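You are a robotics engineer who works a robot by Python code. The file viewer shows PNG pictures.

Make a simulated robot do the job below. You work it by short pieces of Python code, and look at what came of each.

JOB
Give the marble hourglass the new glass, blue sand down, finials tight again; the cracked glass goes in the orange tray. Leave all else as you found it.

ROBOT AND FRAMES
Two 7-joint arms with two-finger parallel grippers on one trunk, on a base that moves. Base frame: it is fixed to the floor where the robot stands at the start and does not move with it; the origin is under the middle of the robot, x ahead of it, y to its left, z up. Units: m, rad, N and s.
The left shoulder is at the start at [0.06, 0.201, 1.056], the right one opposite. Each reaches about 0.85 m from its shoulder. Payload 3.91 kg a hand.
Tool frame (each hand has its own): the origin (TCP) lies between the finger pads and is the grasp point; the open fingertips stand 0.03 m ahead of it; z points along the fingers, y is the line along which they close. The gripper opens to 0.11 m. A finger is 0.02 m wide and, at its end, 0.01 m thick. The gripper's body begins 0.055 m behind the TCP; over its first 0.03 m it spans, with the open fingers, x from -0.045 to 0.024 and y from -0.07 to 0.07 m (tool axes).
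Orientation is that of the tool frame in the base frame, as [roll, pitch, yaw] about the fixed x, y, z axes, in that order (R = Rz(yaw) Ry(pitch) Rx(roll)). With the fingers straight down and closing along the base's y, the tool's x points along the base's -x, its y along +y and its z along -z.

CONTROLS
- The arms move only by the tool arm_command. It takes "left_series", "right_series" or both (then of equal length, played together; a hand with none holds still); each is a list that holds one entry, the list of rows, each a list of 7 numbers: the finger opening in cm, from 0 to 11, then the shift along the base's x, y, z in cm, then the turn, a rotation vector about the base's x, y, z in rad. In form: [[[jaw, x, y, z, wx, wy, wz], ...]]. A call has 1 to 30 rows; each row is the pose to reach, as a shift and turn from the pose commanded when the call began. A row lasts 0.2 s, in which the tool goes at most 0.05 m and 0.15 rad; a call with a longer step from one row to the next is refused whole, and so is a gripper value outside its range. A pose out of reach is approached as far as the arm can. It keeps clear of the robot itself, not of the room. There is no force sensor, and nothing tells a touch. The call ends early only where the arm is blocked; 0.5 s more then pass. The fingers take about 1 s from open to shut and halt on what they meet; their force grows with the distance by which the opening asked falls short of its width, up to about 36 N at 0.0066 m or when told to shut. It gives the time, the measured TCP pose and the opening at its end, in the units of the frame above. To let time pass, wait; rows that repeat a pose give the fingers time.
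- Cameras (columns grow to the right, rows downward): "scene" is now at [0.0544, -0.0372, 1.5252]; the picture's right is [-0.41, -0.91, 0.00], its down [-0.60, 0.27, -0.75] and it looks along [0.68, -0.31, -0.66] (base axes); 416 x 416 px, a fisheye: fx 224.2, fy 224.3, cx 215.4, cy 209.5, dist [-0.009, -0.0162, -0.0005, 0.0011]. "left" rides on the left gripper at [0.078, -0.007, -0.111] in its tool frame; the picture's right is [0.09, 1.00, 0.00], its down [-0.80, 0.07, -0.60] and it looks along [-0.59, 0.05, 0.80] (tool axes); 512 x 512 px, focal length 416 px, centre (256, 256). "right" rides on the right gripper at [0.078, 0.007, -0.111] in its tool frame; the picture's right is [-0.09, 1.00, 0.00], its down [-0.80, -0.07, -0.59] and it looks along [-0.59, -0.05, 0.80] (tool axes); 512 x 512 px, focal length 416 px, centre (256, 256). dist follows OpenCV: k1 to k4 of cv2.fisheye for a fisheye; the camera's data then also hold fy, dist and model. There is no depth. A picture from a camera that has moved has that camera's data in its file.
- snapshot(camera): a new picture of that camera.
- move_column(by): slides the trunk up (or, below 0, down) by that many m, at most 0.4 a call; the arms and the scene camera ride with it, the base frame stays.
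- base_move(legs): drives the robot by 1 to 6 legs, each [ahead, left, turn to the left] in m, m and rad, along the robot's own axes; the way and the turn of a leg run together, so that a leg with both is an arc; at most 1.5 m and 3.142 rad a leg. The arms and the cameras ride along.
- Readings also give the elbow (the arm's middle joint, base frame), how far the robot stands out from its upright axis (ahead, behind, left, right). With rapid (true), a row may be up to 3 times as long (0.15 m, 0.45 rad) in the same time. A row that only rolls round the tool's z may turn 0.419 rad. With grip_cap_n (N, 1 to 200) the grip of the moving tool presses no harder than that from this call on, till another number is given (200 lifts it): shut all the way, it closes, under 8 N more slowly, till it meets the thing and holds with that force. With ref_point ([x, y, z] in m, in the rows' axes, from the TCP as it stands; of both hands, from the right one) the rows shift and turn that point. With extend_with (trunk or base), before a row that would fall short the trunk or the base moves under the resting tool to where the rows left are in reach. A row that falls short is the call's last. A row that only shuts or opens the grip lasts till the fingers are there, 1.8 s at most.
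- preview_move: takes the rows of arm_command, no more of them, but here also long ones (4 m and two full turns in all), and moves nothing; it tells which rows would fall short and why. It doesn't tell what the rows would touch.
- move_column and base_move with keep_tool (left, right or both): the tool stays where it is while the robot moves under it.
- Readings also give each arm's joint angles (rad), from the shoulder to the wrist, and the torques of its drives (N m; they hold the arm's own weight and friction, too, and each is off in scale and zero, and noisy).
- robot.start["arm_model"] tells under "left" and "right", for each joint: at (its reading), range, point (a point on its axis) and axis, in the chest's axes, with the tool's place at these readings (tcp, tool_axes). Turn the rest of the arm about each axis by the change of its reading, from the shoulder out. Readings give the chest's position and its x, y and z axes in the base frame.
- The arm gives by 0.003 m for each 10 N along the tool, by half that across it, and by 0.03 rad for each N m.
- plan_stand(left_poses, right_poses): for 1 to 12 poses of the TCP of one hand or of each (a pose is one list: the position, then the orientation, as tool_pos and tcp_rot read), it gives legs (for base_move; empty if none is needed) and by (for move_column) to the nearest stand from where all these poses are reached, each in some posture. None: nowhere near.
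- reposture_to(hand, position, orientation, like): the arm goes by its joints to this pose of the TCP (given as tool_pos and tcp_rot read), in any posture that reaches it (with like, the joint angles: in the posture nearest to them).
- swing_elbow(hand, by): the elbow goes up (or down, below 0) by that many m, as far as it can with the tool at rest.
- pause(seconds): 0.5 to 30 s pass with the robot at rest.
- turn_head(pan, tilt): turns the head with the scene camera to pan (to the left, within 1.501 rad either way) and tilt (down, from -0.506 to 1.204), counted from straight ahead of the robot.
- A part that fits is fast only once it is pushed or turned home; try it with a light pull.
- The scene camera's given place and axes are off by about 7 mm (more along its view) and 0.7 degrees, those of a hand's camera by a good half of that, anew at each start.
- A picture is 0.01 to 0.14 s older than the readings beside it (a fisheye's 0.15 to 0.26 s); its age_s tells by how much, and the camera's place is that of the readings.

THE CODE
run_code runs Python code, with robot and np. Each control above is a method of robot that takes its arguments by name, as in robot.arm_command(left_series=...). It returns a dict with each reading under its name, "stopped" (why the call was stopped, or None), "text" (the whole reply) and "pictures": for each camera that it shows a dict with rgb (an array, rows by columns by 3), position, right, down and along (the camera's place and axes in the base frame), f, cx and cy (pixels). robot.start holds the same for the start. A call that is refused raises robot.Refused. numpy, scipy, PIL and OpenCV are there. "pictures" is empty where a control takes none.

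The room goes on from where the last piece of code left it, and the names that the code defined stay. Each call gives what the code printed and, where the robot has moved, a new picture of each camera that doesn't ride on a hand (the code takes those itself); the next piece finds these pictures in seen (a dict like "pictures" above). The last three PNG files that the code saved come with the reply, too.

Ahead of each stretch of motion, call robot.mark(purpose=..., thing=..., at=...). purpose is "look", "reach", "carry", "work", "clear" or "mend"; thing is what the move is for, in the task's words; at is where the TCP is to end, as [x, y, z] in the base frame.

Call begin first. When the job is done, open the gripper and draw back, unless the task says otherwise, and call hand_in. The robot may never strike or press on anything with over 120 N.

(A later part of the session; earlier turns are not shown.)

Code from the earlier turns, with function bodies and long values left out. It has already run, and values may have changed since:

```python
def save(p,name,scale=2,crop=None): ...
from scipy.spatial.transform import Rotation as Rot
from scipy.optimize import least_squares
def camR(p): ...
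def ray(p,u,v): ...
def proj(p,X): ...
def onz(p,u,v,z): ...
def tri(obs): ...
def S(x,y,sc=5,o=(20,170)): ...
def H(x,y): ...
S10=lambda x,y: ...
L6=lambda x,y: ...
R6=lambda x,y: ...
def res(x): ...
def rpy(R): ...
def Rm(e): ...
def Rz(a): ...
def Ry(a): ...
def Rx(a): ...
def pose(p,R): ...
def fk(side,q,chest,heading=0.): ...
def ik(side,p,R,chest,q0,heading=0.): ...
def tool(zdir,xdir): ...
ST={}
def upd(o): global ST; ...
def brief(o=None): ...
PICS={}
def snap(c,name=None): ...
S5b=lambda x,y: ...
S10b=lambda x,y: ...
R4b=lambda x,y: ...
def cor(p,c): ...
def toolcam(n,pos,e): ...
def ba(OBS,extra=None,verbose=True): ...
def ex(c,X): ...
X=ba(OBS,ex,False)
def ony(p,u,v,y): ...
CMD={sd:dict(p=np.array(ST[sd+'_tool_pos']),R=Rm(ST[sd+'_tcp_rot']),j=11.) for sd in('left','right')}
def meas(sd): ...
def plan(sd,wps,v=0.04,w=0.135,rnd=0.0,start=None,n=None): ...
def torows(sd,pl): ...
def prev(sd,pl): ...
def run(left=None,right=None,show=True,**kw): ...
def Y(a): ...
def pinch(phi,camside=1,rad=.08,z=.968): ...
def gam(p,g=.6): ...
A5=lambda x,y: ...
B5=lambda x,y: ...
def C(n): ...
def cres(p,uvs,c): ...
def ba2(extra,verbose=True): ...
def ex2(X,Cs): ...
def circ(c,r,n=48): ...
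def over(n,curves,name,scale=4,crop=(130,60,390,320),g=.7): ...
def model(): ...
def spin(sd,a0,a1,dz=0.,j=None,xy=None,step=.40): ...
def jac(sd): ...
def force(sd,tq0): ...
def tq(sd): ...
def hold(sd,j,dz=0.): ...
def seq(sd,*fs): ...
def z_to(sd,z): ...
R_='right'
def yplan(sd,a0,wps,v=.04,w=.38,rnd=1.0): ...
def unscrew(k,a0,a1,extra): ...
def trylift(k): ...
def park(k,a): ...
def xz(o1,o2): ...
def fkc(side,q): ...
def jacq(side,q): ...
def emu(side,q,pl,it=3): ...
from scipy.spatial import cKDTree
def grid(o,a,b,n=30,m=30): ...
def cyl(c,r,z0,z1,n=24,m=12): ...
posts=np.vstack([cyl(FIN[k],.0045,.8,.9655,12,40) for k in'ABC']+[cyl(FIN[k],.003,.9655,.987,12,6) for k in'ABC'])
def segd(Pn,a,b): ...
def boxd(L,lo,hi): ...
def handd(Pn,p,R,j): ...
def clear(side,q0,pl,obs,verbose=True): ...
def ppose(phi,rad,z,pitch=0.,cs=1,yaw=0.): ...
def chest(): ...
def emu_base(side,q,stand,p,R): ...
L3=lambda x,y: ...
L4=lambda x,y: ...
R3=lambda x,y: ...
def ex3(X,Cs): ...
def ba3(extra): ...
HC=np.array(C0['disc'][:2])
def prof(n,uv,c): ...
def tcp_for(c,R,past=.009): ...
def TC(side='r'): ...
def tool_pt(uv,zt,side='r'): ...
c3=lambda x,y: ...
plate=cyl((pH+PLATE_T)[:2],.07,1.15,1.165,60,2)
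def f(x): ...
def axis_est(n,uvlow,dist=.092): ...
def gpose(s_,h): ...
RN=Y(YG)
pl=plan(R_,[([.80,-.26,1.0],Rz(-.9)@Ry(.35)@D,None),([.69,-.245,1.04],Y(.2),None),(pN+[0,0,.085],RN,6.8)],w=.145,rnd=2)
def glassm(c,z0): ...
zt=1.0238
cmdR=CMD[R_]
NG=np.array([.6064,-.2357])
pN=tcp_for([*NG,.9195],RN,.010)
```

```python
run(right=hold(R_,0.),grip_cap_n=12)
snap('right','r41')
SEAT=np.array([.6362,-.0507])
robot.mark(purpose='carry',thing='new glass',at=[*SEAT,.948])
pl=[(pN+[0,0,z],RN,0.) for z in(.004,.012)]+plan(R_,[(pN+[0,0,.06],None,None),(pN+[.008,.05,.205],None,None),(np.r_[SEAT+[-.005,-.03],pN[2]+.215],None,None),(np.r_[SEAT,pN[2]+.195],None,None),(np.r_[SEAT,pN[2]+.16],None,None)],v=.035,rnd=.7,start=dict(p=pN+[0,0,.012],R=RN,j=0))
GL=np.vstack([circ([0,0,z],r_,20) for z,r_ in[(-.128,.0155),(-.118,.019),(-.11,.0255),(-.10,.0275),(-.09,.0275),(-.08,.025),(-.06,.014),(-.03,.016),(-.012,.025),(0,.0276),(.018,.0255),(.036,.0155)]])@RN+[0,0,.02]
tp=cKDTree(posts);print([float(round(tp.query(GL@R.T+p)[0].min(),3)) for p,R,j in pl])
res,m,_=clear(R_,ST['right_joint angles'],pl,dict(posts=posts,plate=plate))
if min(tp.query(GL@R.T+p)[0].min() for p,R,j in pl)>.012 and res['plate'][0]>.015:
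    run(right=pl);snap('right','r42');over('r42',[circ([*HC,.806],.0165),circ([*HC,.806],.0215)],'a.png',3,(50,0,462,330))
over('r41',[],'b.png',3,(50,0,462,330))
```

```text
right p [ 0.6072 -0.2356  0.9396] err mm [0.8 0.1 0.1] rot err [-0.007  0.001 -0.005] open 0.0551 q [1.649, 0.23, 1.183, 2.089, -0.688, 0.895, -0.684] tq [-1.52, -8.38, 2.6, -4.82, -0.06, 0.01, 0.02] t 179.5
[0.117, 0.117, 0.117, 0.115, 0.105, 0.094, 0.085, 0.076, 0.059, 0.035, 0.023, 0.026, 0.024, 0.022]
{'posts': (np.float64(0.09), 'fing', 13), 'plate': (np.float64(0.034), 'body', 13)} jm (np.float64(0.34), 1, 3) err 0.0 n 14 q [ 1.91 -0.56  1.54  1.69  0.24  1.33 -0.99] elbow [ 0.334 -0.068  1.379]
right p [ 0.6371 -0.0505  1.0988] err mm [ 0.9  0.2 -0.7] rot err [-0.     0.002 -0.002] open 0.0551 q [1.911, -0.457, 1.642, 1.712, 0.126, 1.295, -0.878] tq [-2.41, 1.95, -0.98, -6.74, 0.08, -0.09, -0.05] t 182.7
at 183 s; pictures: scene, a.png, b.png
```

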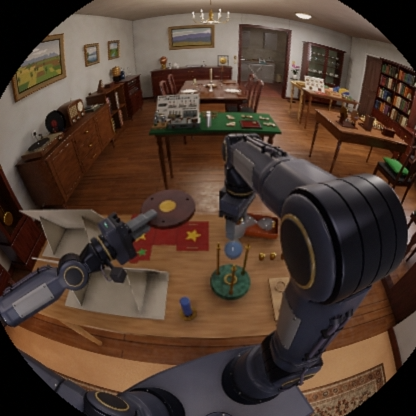

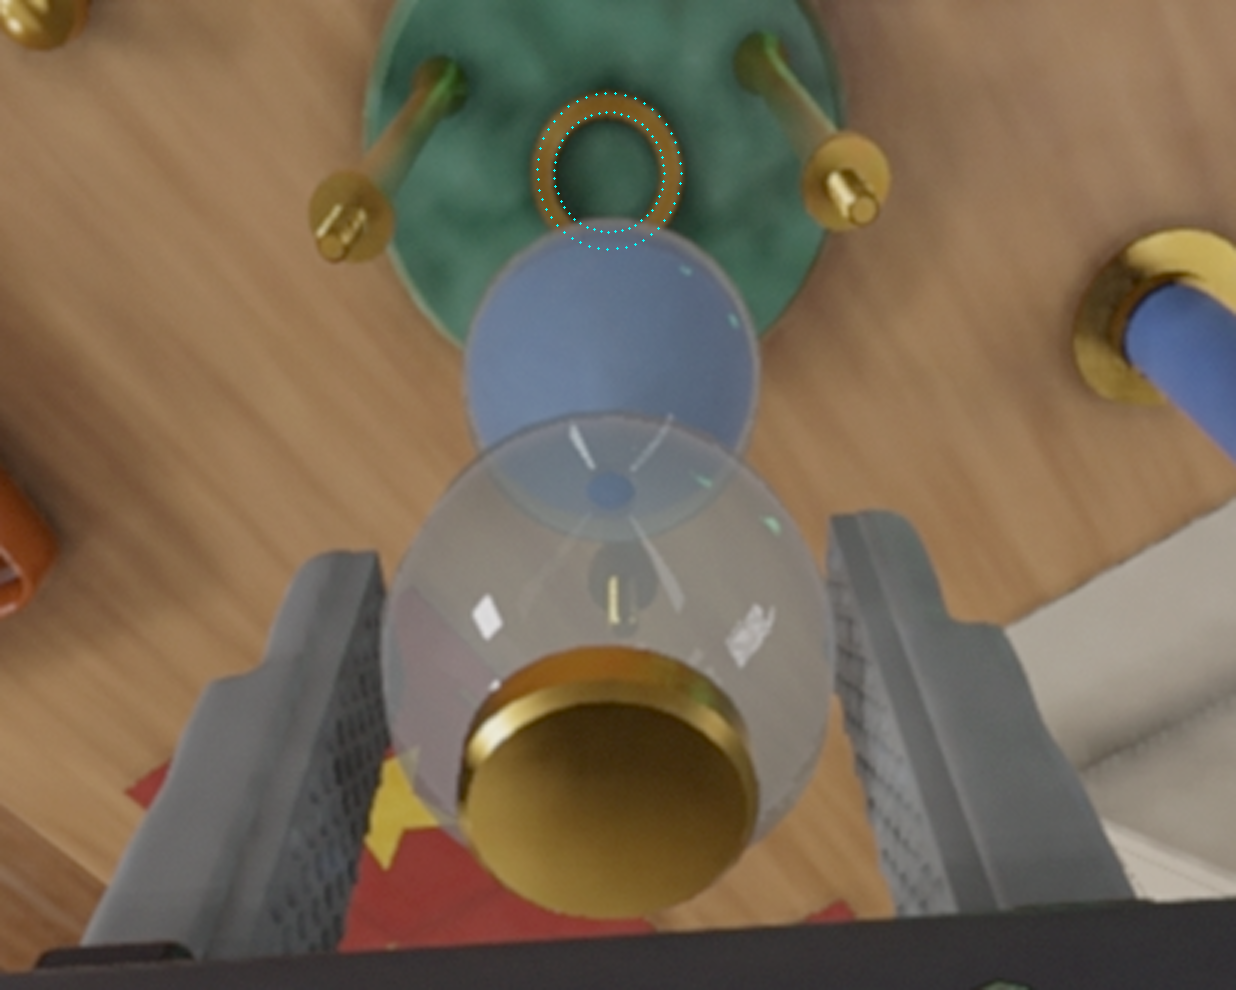

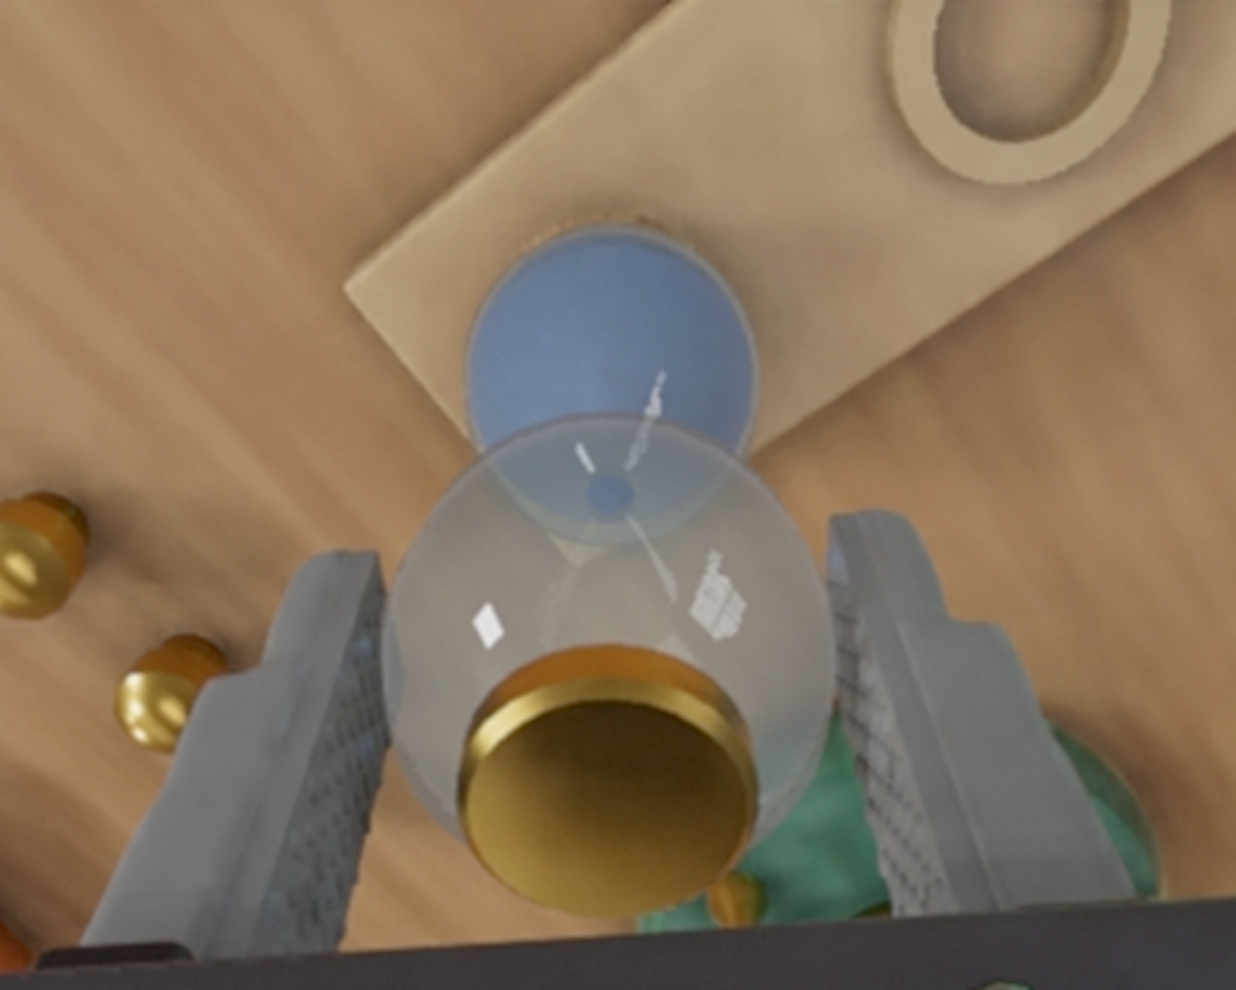

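```python
def fitc(pts,zt,cam=None):
    Q=np.array([onz(cam or TC(),*uv,zt)[:2] for uv in pts])
    f=least_squares(lambda x:np.linalg.norm(Q-x[:2],axis=1)-x[2],[*Q.mean(0),.02]);return f.x
zc=.9395-.955
for n,pts in[('r40',[(610,706),(612,921),(468,815),(752,805)]),('r42',[(607,703),(610,917),(464,812),(750,800)])]:
    print(n,'cap',[fitc([c3(*q) for q in pts],z) for z in(zc,zc+.001)])
for n,uv in[('r40',(611,497)),('r42',(610,490))]: print(n,'waist',tool_pt(c3(*uv),.066))
def sph(pts,zt):
    def f(x):
        return [np.linalg.norm(np.cross(np.r_[x[:2],zt]-ray(TC(),*uv)[0],ray(TC(),*uv)[1]))-x[2] for uv in pts]
    return least_squares(f,[0,0,.027]).x
print('low r40',sph([c3(*q) for q in[(612,230),(466,378),(757,372),(510,272),(712,272)]],.112))
print('low r42',sph([c3(*q) for q in[(612,218),(464,370),(760,368),(510,260),(714,260)]],.112))
zt=CMD[R_]['p'][2]-.806
print('ring',fitc([c3(*q) for q in[(607,92),(531,172),(683,168),(553,115),(662,115),(548,222),(668,218)]],zt),fitc([c3(*q) for q in[(607,118),(554,175),(662,172),(570,215),(648,210)]],zt))
zs=CMD[R_]['p'][2]-.985
sB,sC=tool_pt(c3(333,247),zs),tool_pt(c3(862,211),zs);pB_,pC_=tool_pt(c3(440,85),zt),tool_pt(c3(763,62),zt)
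print('studs',sB,sC,(sB+sC)/2,np.linalg.norm(sB-sC),'bases',(pB_+pC_)/2,np.linalg.norm(pB_-pC_))
save(gam(PICS['r42']),'a.png',8,(200,0,310,110))
```

```text
r40 cap [array([0.0009, 0.0004, 0.014 ]), array([0.0001, 0.0004, 0.0142])]
r42 cap [array([0.0014, 0.0002, 0.014 ]), array([0.0006, 0.0001, 0.0142])]
r40 waist [-0.0015  0.0001  0.066 ]
r42 waist [-0.0003  0.0001  0.066 ]
low r40 [-0.0009  0.0001  0.0265]
low r42 [0.0007 0.0004 0.0268]
ring [-0.0015 -0.0017  0.0225] [-0.0018 -0.0015  0.0159]
studs [ 0.0268 -0.0458  0.1145] [0.025  0.0452 0.1145] [ 0.0259 -0.0003  0.1145] 0.0910574976681405 bases [ 0.0253 -0.0011  0.2935] 0.09284915507794055
at 183 s; pictures: a.png
```

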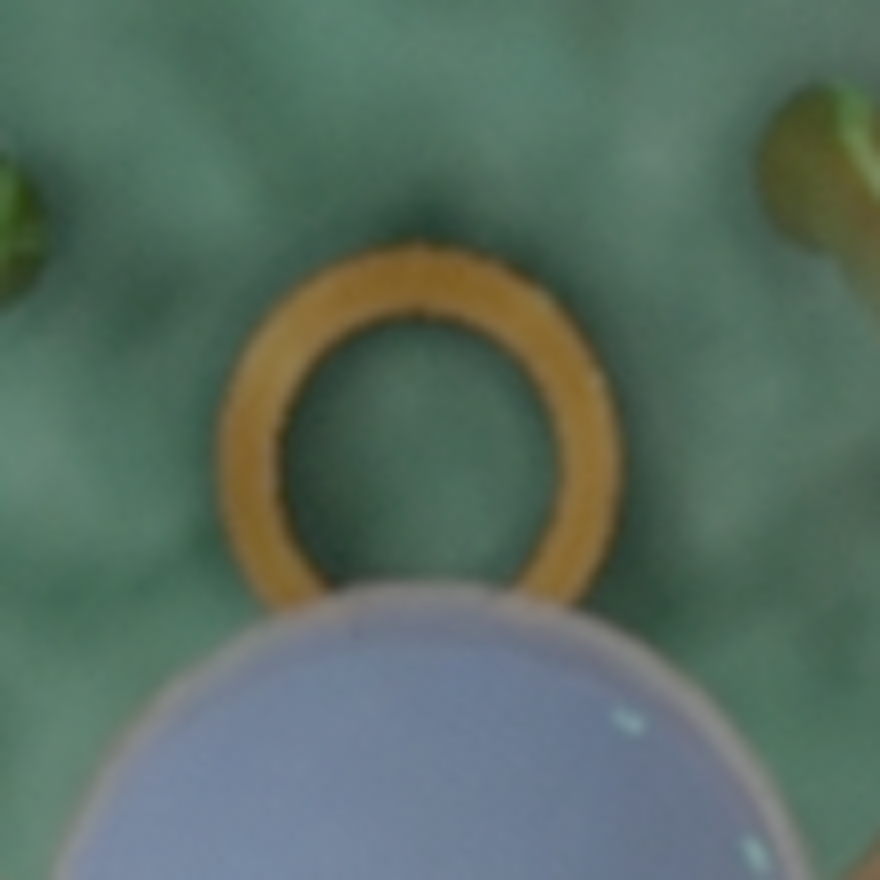

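```python
SEAT=SEAT+[.0018,.001]
pl=plan(R_,[(np.r_[SEAT,1.05],None,None),(np.r_[SEAT,.9595],None,None)],v=.028)
print(clear(R_,ST['right_joint angles'],pl,dict(posts=posts,plate=plate))[0])
run(right=pl);tr0=tq(R_)
snap('right','r43');over('r43',[],'a.png',3,(50,0,462,330))
```

```text
{'posts': (np.float64(0.028), 'body', 6), 'plate': (np.float64(0.033), 'body', 2)} jm (np.float64(0.01), 1, 6) err 0.0 n 7 q [ 2.24 -0.64  1.89  1.94  0.34  0.89 -1.06] elbow [ 0.395 -0.046  1.36 ]
{'posts': (np.float64(0.028), 'body', 6), 'plate': (np.float64(0.033), 'body', 2)}
right p [ 0.6382 -0.0485  0.9586] err mm [ 0.2  1.2 -0.9] rot err [ 0.001 -0.001 -0.004] open 0.0551 q [2.215, -0.705, 1.824, 1.951, 0.449, 0.902, -1.155] tq [-4.07, 7.24, -2.59, -5.1, -0.06, 0.01, 0.05] t 184.6
at 185 s; pictures: scene, a.png
```

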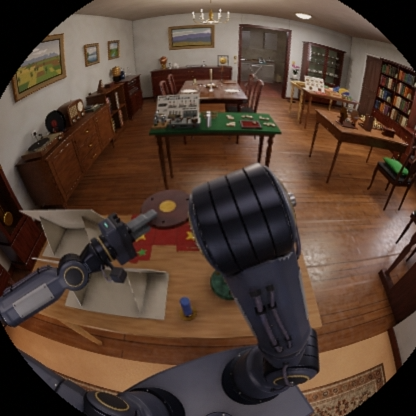

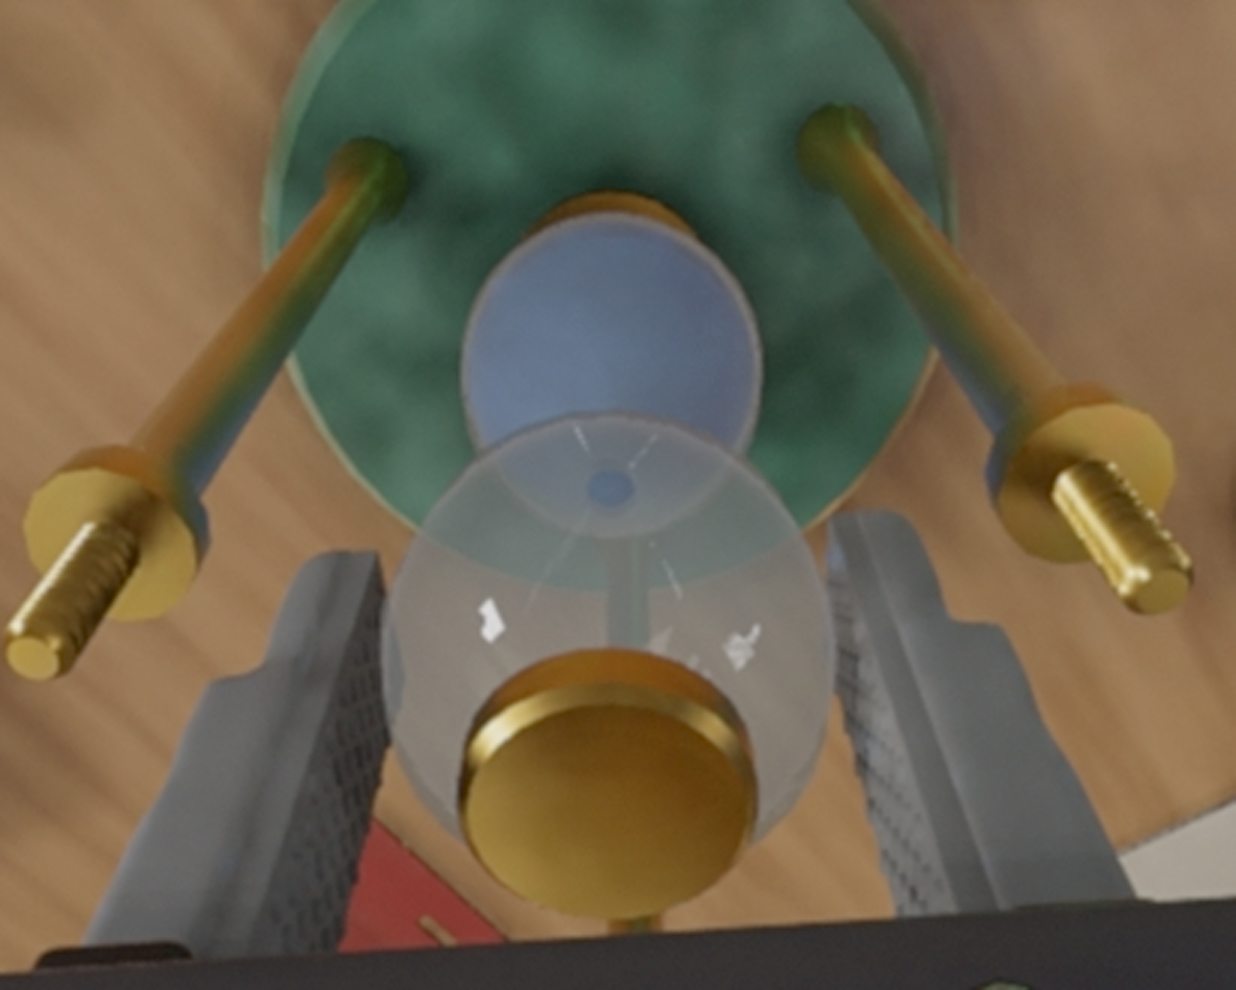

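```python
save(gam(PICS['r43']),'a.png',6,(150,20,350,190))
zt=CMD[R_]['p'][2]-.806
print('low',sph([c3(*q) for q in[(612,212),(461,368),(763,365),(510,250),(714,250)]],.112),'waist',tool_pt(c3(610,488),.066))
pB_,pC_=tool_pt(c3(367,181),zt),tool_pt(c3(838,146),zt);print('bases',(pB_+pC_)/2,np.linalg.norm(pB_-pC_))
print('ring edge',[tool_pt(c3(*q),zt) for q in[(610,190),(550,210),(675,210)]])
zs=CMD[R_]['p'][2]-.985;sB,sC=tool_pt(c3(35,657),zs),tool_pt(c3(1160,590),zs);print('studs',sB,sC,(sB+sC)/2,np.linalg.norm(sB-sC))
```

```text
low [0.0014 0.0005 0.0273] waist [0.     0.0001 0.066 ]
bases [0.0286 0.0005 0.1535] 0.09227074901130601
ring edge [array([0.0237, 0.0019, 0.1535]), array([ 0.021 , -0.0104,  0.1535]), array([0.0189, 0.0145, 0.1535])]
studs [ 0.0301 -0.0441 -0.0255] [ 0.0286  0.0464 -0.0255] [ 0.0294  0.0012 -0.0255] 0.09050397615249241
at 185 s; pictures: a.png
```

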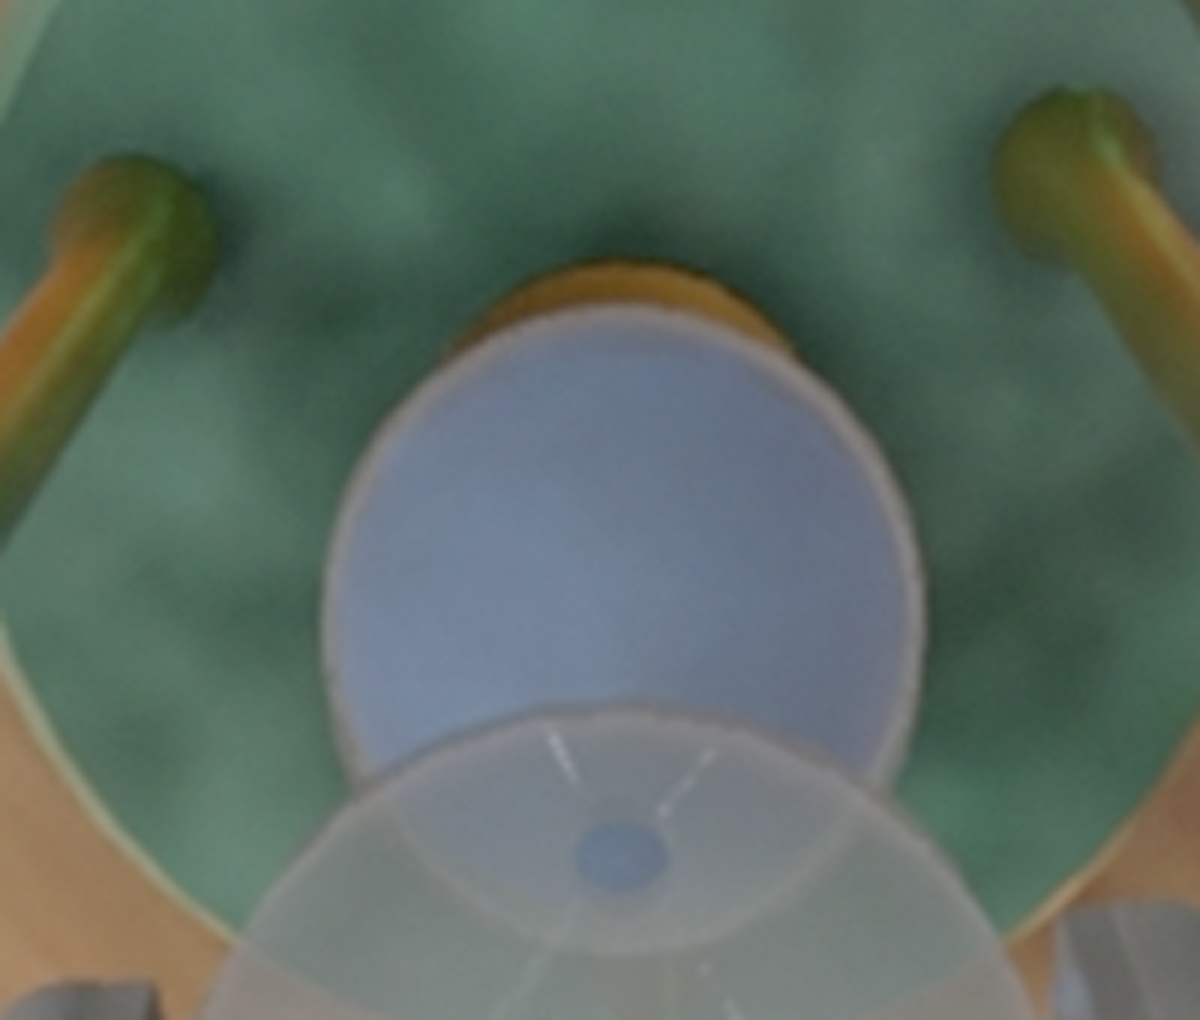

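```python
run(right=[(np.r_[SEAT,z],RN,0.) for z in(.9565,.953,.9505)]);F=force(R_,tr0);print(F)
if F[2]>-4:
    run(right=[(np.r_[SEAT,z],RN,0.) for z in(.9485,.947)]);print(force(R_,tr0))
snap('right','r44');over('r44',[],'a.png',3,(50,0,462,330))
```

```text
right p [ 0.6395 -0.0487  0.9544] err mm [1.5 1.  3.9] rot err [ 0.002 -0.003 -0.003] open 0.0555 q [2.213, -0.768, 1.78, 1.951, 0.539, 0.918, -1.236] tq [-2.6, 5.25, -1.02, -2.43, 0.22, -0.25, 0.02] t 185.6
[  1.7099   0.1338 -14.3328]
at 186 s; pictures: scene, a.png
```

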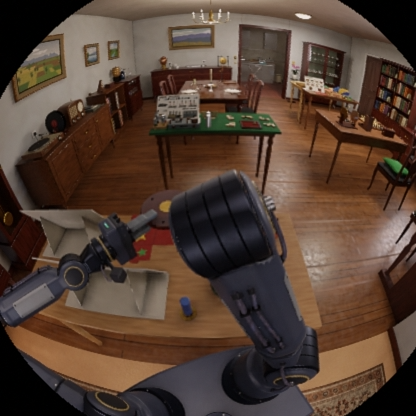

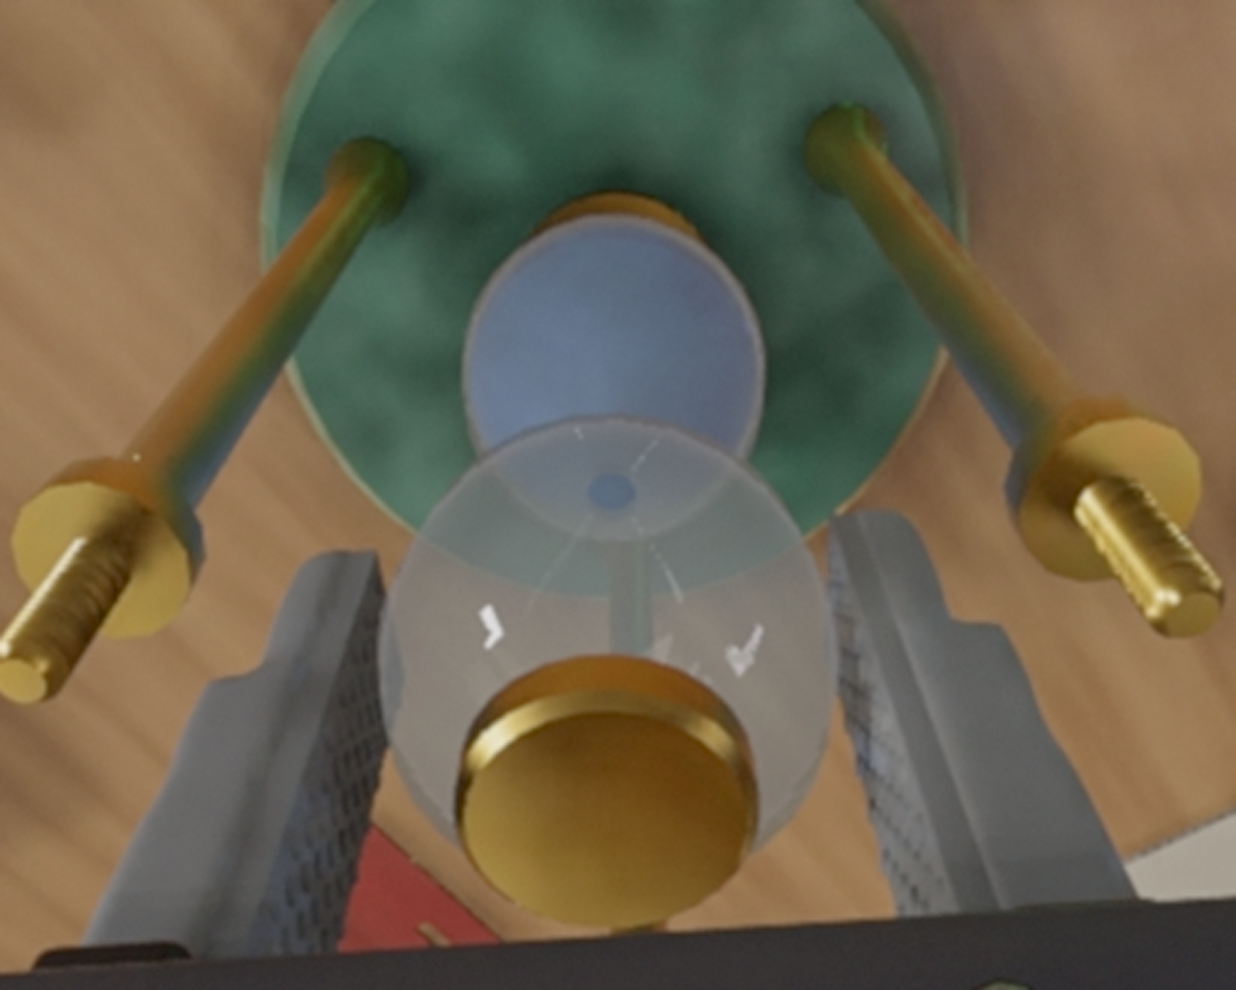

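```python
from scipy.ndimage import map_coordinates
PICS['r44b']=snap('right')
save(gam(PICS['r37']),'a.png',5,(160,0,350,320))
save(gam(PICS['r44']),'b.png',10,(190,50,320,170))
save(gam(PICS['r31']),'c.png',10,(190,0,320,120))
```

```text
at 186 s; pictures: a.png, b.png, c.png
```

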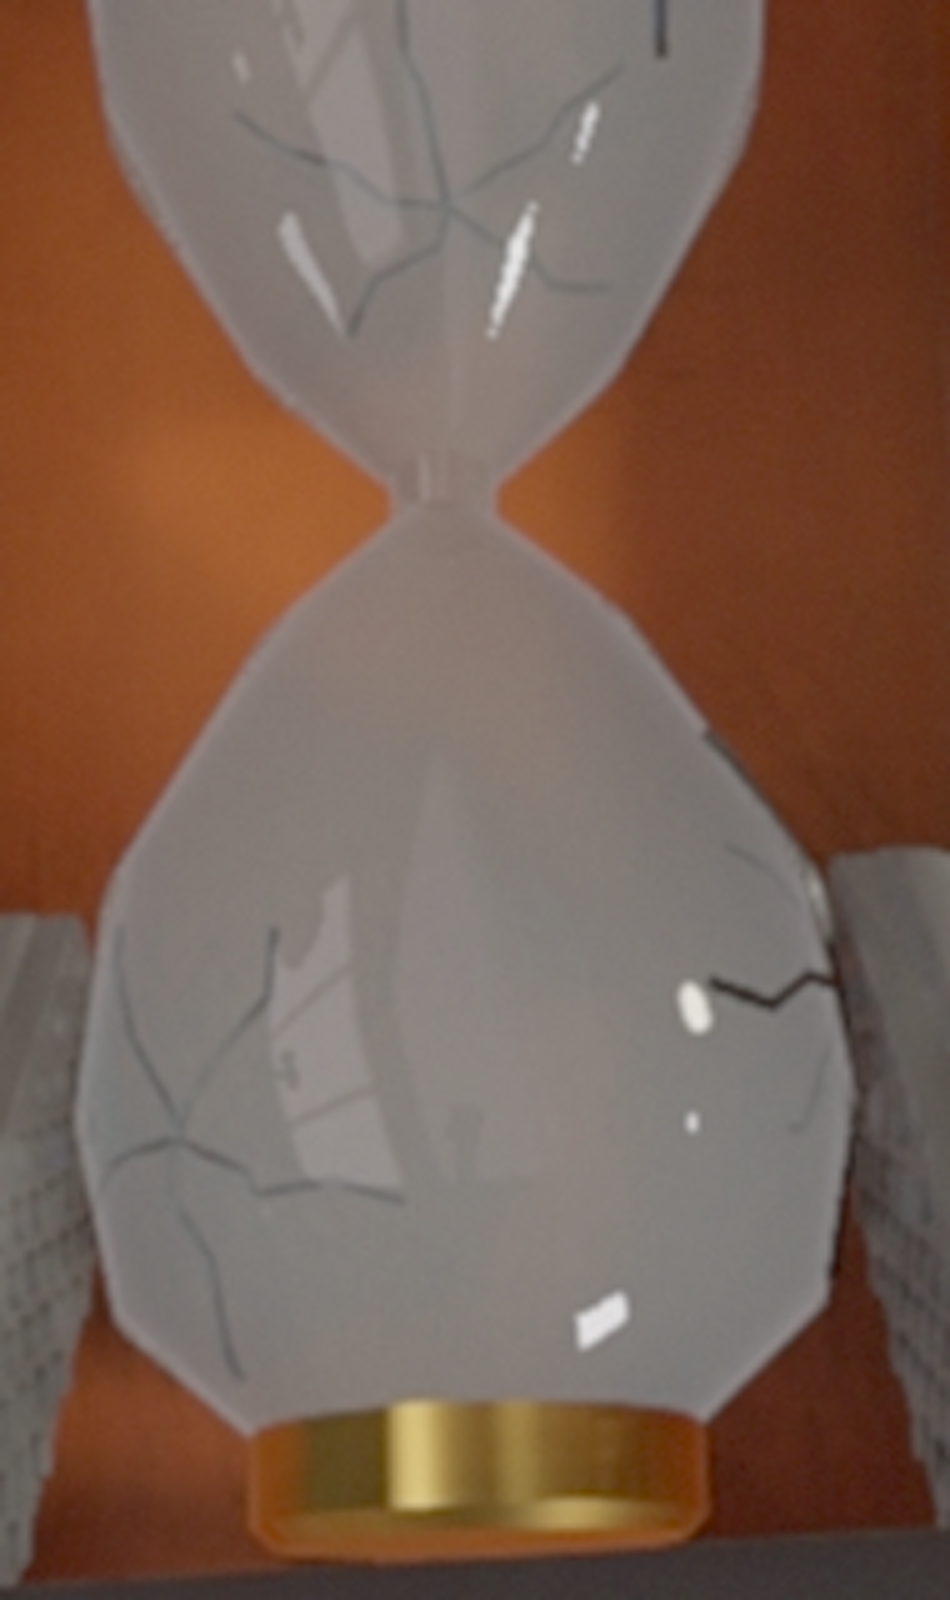

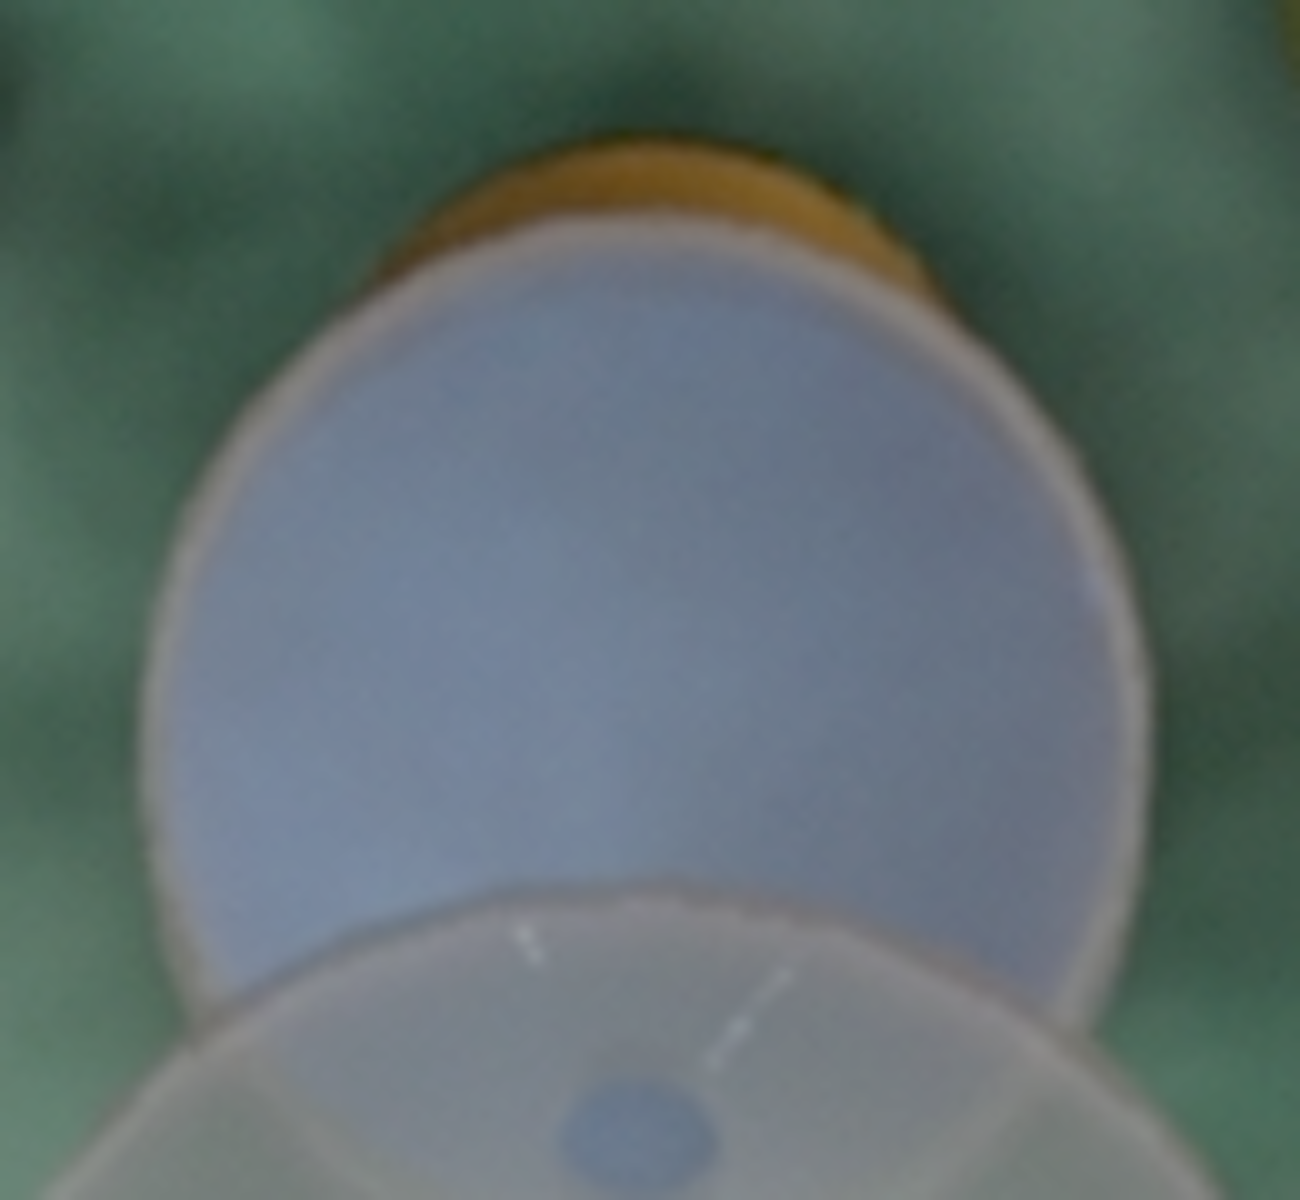

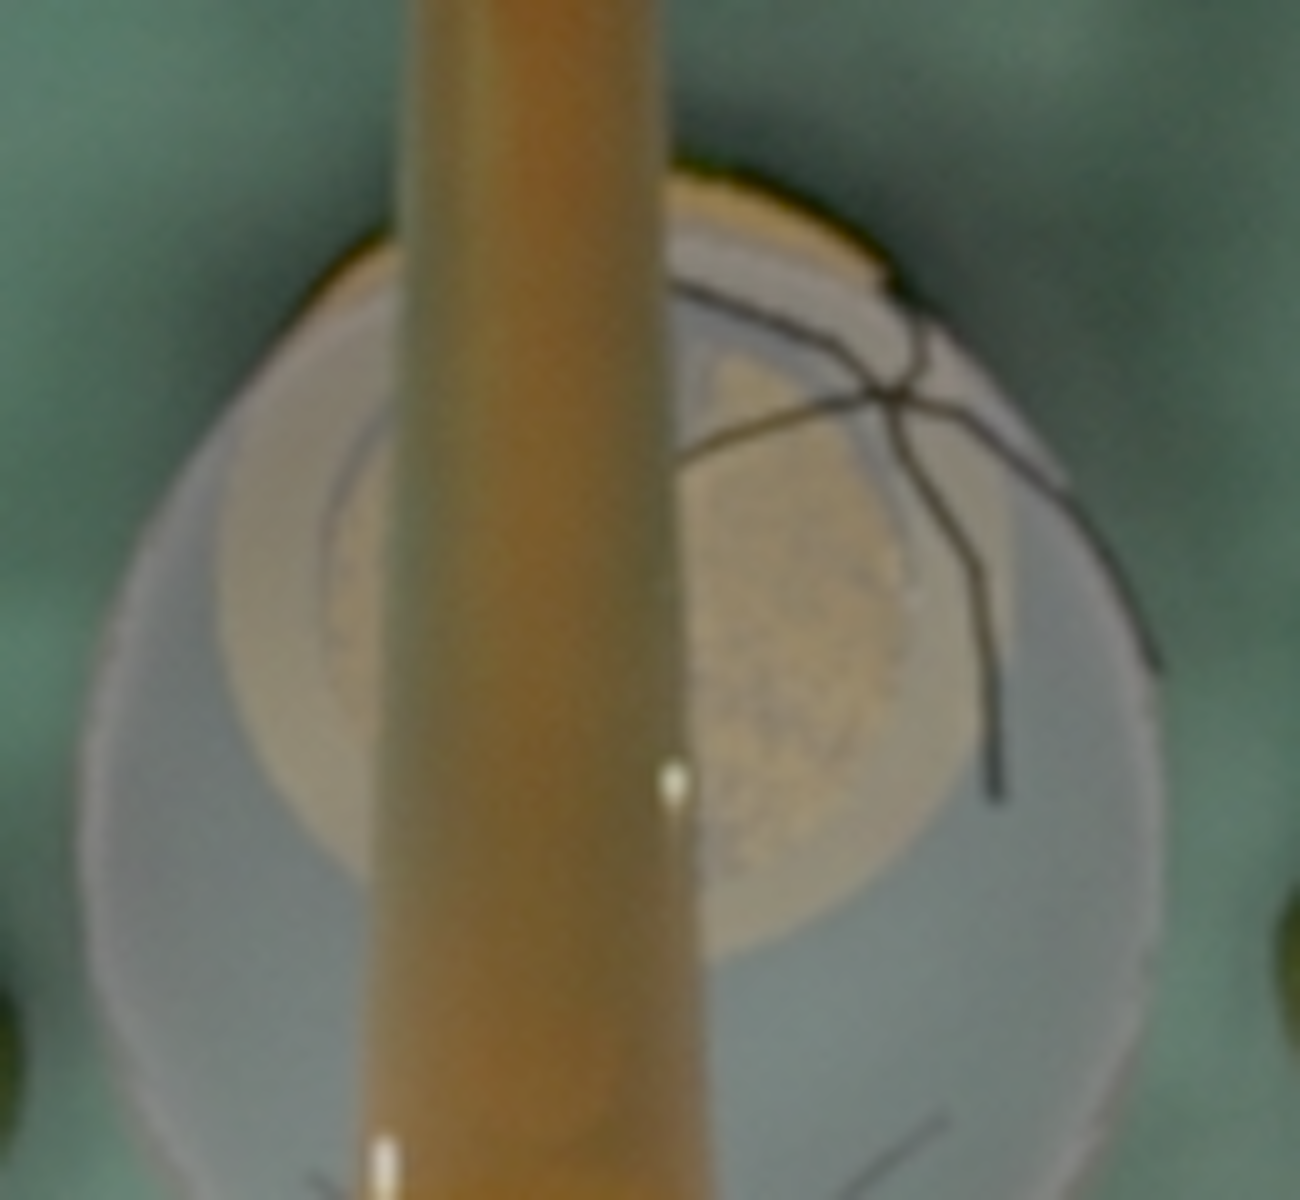

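```python
print('l8 cap',prof('l8',L4(698,492),HC),'cap low',prof('l8',L4(755,495),HC),'collarC',prof('l8',L4(810,340),X['sC'][:2]),'collarB',prof('l8',L4(682,272),X['sB'][:2]),'studC',prof('l8',L4(620,323),X['sC'][:2]))
from scipy.optimize import brentq
def depth2(a,b,dist): return brentq(lambda z:np.linalg.norm(tool_pt(a,z)-tool_pt(b,z))-dist,-.08,.4)
dBC=np.linalg.norm(X['sB'][:2]-X['sC'][:2]);print(dBC)
print('r44 collars',depth2(c3(103,558),c3(1108,498),dBC),'studs',depth2(c3(25,681),c3(1190,613),dBC),'bases',depth2(c3(367,181),c3(846,148),dBC))
# profile of the old glass from r37
P5=lambda x,y:S(x,y,5,(160,0));t=TC()
pairs=[((392,503),(497,498)),((270,630),(622,612)),((110,890),(815,860)),((76,1110),(853,1075)),((115,1320),(828,1298)),((250,1440),(708,1422)),((250,1525),(711,1505)),((255,378),(620,362)),((108,125),(756,105))]
G=np.array([0,0,.021]);ax=np.array([np.sin(np.radians(45)),0,np.cos(np.radians(45))]);nn=np.cross(ax,[0,1,0])
for a,b in pairs:
    Q=[]
    for uv in(a,b):
        o,d=ray(t,*P5(*uv));Q.append(o+d*((G-o)@nn)/(d@nn))
    print('s',((Q[0]+Q[1])/2-G)@ax,'r',np.linalg.norm(Q[0]-Q[1])/2)
for n,a,b in[('r40',(461,800),(762,795)),('r44',(456,812),(760,808))]:print(n,[depth2(c3(*a),c3(*b),2*r_) for r_ in(.015,.0153,.0156)])
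print('r31',[np.linalg.norm(tool_pt(c3(472,862),z)-tool_pt(c3(771,852),z))/2 for z in(-.012,-.013,-.014)])
```

```text
l8 cap (np.float64(0.0004), np.float64(0.9624)) cap low (np.float64(0.0001), np.float64(0.9537)) collarC (np.float64(0.0006), np.float64(0.9625)) collarB (np.float64(0.0023), np.float64(0.9616)) studC (np.float64(0.0005), np.float64(0.9834))
0.09187356541758382
r44 collars -0.00834768864872551 studs -0.02830033999184168 bases 0.14793642195986656
s 0.045092227597261836 r 0.004083307437111834
s 0.035215431735086476 r 0.013572017723524413
s 0.014867345562285347 r 0.026674490034069114
s -0.0019133610942610247 r 0.028960703267945937
s -0.018145178098587813 r 0.02616737324284053
s -0.027104115540709753 r 0.0166684868286701
s -0.03316471679786192 r 0.01668569349508583
s 0.05603103150603165 r 0.014333650233463042
s 0.07796854690417958 r 0.02593935793384476
r40 [-0.014755303543366627, -0.012797398394912077, -0.010839493246457471]
r44 [-0.016452876224610613, -0.014528922529780927, -0.012604968834951227]
r31 [np.float64(0.015906636885474626), np.float64(0.01574859865168046), np.float64(0.01559056041788628)]
at 186 s; pictures: none, as the robot has not moved
```

```python
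from scipy.spatial import ConvexHull
PROF=[(.002,.004),(.010,.013),(.0305,.0256),(.0475,.0278),(.064,.0251),(.073,.016)]
def ring3(c,ax,r_,n=72):
    e1=np.cross(ax,[0,1,0]);e1/=np.linalg.norm(e1);e2=np.cross(ax,e1);a=np.linspace(0,2*np.pi,n,endpoint=False)
    return c+r_*(np.outer(np.cos(a),e1)+np.outer(np.sin(a),e2))
def hulld(P2,uv):
    eq=ConvexHull(P2).equations;return (np.array(uv)@eq[:,:2].T+eq[:,2]).max(1)
def sil(x,part,t,prof=PROF):
    ax=np.array([x[3],x[4],1.]);ax/=np.linalg.norm(ax);c=x[:3]
    rs={'low':prof,'up':[(-s_,r_) for s_,r_ in prof],'cap':[(-.073,.0158),(-.0795,.0158),(-.081,.0142)],'face':[(-.081,.0142)],'neck':[(.002,.0035)]}[part]
    return proj(t,np.vstack([ring3(c+ax*s_,ax,r_) for s_,r_ in rs]))
B10=lambda x,y:S(x,y,10,(190,50))
obs44=dict(low=[B10(*q) for q in[(140,750),(190,505),(300,345),(480,235),(660,210),(850,255),(1000,365),(1110,530),(1153,720),(1110,1000),(175,985)]],
 up=[B10(*q) for q in[(650,885),(400,925),(900,930),(150,1090),(1150,1105)]]+[c3(*q) for q in[(380,650),(837,645),(420,795),(800,795)]],
 cap=[c3(*q) for q in[(610,655),(456,812),(760,808),(610,927),(500,700),(715,700)]],face=[c3(*q) for q in[(607,712),(610,927)]])
def fitglass(obs,t=None):
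    t=t or TC()
    f=least_squares(lambda x:np.concatenate([hulld(sil(x,k,t),v) for k,v in obs.items()]),[0,0,.068,0,0],x_scale=[1e-3]*3+[1e-2]*2,diff_step=None,loss='soft_l1')
    x=f.x;ax=np.array([x[3],x[4],1.]);ax/=np.linalg.norm(ax)
    print('waist',x[:3],'tilt',x[3:],'foot',x[:3]+ax*.081,'top',x[:3]-ax*.081,'res',f.fun.round(1));return x[:3]+ax*.081
foot=fitglass(obs44)
pts=[B10(*q) for q in[(385,268),(450,202),(550,152),(650,137),(760,158),(860,208),(935,285)]]
for zt in(foot[2],foot[2]+.002):
    Q=np.array([tool_pt(uv,zt)[:2] for uv in pts]);print(zt,fitc(pts,zt),[least_squares(lambda x:np.linalg.norm(Q-x,axis=1)-r_,[0,0]).x for r_ in(.0222,)])
R8=lambda x,y:S(x,y,8,(200,0))
for zt in(.291,.293):
    print(fitc([R8(*q) for q in[(420,243),(217,460),(622,455),(280,300),(560,300),(260,595),(590,585)]],zt),fitc([R8(*q) for q in[(420,315),(277,465),(565,460),(315,360),(525,355),(325,578),(520,578)]],zt))
pB_,pC_=tool_pt(c3(367,181),.148),tool_pt(c3(846,148),.148);e=(pC_-pB_)/np.linalg.norm(pC_-pB_);print('by bases',(pB_+pC_)/2-.0265*np.array([e[1],-e[0],0]))
```

```text
waist [-0.0019  0.0002  0.0693] tilt [0.0208 0.0051] foot [-0.0002  0.0006  0.1503] top [-0.0035 -0.0002 -0.0116] res [ 0.7  0.7  1.7  0.3 -0.5  0.1  1.   0.6  0.8  0.4  0.3 -2.5 -2.3 -1.6 -1.8 -0.5  2.8  1.8 -1.4 -1.1  2.2  0.8  0.8  0.1 -0.  -0.3  2.8  0.3]
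0.15032494195750562 [0.0027 0.0012 0.0215] [array([0.0019, 0.0011])]
0.15232494195750562 [0.0022 0.0011 0.0216] [array([0.0015, 0.001 ])]
[-0.0012 -0.0016  0.0227] [-0.0013 -0.0014  0.016 ]
[-0.0016 -0.0016  0.0228] [-0.0017 -0.0015  0.016 ]
by bases [0.0029 0.0009 0.148 ]
at 186 s; pictures: none, as the robot has not moved
```

```python
obs37=dict(up=[P5(*q) for q in[(330,572),(270,630),(190,757),(110,890),(90,1000),(76,1110),(95,1215),(115,1320),(180,1380),(560,558),(622,612),(700,720),(815,860),(853,1075),(840,1190),(828,1298),(770,1360)]],
  low=[P5(*q) for q in[(320,432),(255,378),(180,255),(108,125),(92,20),(560,424),(620,362),(690,235),(756,105),(765,10)]],
  cap=[P5(*q) for q in[(250,1445),(250,1520),(710,1430),(711,1500),(400,1565),(600,1556)]])
C10=lambda x,y:S(x,y,10,(190,0))
obs31=dict(low=[C10(*q) for q in[(80,830),(130,580),(260,375),(380,282),(700,215),(860,275),(1060,470),(1165,850),(140,1110),(1115,1110)]],
  up=[c3(*q) for q in[(388,665),(420,540),(460,485),(740,445),(800,515),(848,650),(815,790),(420,800)]],cap=[c3(*q) for q in[(472,862),(771,852),(620,736),(520,760)]],face=[c3(*q) for q in[(620,803)]])
t=TC()
def sil2(x,part,pr):
    ax=np.array([x[3],x[4],1.]);ax/=np.linalg.norm(ax);c=x[:3]
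    prof=[(.002,.004)]+[(pr[2*i],pr[2*i+1]) for i in range(5)];sc,rc=pr[10],pr[11]
    rs={'low':prof,'up':[(-s_,r_) for s_,r_ in prof],'cap':[(-prof[-1][0],rc),(-sc+.0014,rc),(-sc,rc-.0014)],'face':[(-sc,rc-.0014)]}[part]
    return proj(t,np.vstack([ring3(c+ax*s_,ax,r_) for s_,r_ in rs]))
pr0=np.array([.010,.013,.0305,.0256,.0475,.0278,.064,.0251,.073,.016,.081,.0158])
def f(y):
    pr=y[:12];o=[]
    for i,ob in enumerate((obs44,obs37,obs31)):
        o+=[hulld(sil2(y[12+5*i:17+5*i],k,pr),v)/.5 for k,v in ob.items()]
    o+=[(pr-pr0)/.003,[(pr[5]-.028)/.0002,(pr[10]-.0805)/.001],(proj(t,y[17:20])[0]-P5(444,500))/.5]
    return np.concatenate(o)
y0=np.r_[pr0,-.002,0,.069,0.02,0, .033,0,.054,1,0, .012,0,.066,.26,0]
fy=least_squares(f,y0,x_scale=np.r_[[1e-3]*12,([1e-3]*3+[1e-2]*2)*3],loss='soft_l1');PR=fy.x[:12];print(PR,fy.fun.round(1))
for i in range(3):
    x=fy.x[12+5*i:17+5*i];ax=np.array([x[3],x[4],1.]);ax/=np.linalg.norm(ax);print(x,'foot',x[:3]+ax*PR[10],'top',x[:3]-ax*PR[10])
```

```text
[0.0122 0.0137 0.0328 0.0257 0.0496 0.0281 0.063  0.0251 0.0724 0.016  0.0802 0.0162] [ 0.8 -0.6  0.4  1.  -0.3  0.6 -0.6 -0.4  1.3  2.5  1.9 -0.1 -0.4  1.  -1.2  1.1  1.9 -0.  -0.6 -0.4  1.5 -0.3 -1.   0.1 -2.8 -3.6  0.4  0.1 -0.3
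  0.  -0.2 -0.6  0.7 -0.2 -0.4  1.7 -0.   0.6 -0.6 -1.1  3.7 -0.4 -1.7  1.2  0.1  0.1  3.6  0.2 -0.5 -1.3 -1.   1.  -1.1  0.3 -0.   0.9 -0.2  1.6
  0.1  0.5  0.1  0.4 -1.   0.4 -0.9  0.4 -0.2  0.1 -0.2 -2.2 -2.6 -0.3  0.8 -4.1  3.2 -0.4  0.9 -2.6  0.8  0.9  0.7 -1.2 -0.2  0.4  0.7  0.2  0.8
  0.   0.7  0.1 -0.3 -0.  -0.2 -0.  -0.3  0.1  0.5 -0.3  0.4  0.2]
[-0.0017  0.0002  0.069   0.022   0.0044] foot [0.     0.0006 0.1492] top [-0.0035 -0.0001 -0.0112]
[0.0324 0.0013 0.051  0.9547 0.0335] foot [0.0878 0.0032 0.109 ] top [-0.0229 -0.0007 -0.007 ]
[0.0096 0.0012 0.0656 0.2683 0.0062] foot [0.0304 0.0017 0.1431] top [-0.0112  0.0007 -0.0118]
at 186 s; pictures: none, as the robot has not moved
```

```python
robot.mark(purpose='mend',thing='new glass',at=[*(SEAT+[-.0016,-.002]),.951])
S0=SEAT.copy();SEAT=SEAT+[-.0016,-.002]
run(right=[(np.r_[S0,.9545],RN,0.),(np.r_[S0,.9575],RN,0.),(np.r_[SEAT,.9575],RN,0.)]);tr0=tq(R_)
snap('right','r45');save(gam(PICS['r45']),'b.png',10,(190,50,320,170));over('r45',[],'a.png',3,(50,0,462,330))
```

```text
right p [ 0.6361 -0.0522  0.9574] err mm [-0.3 -0.5 -0.1] rot err [-0.001  0.001 -0.002] open 0.0552 q [2.197, -0.757, 1.765, 1.96, 0.527, 0.923, -1.23] tq [-3.79, 7.43, -2.83, -5.01, -0.05, -0.12, -0.03] t 186.5
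at 187 s; pictures: scene, b.png, a.png
```

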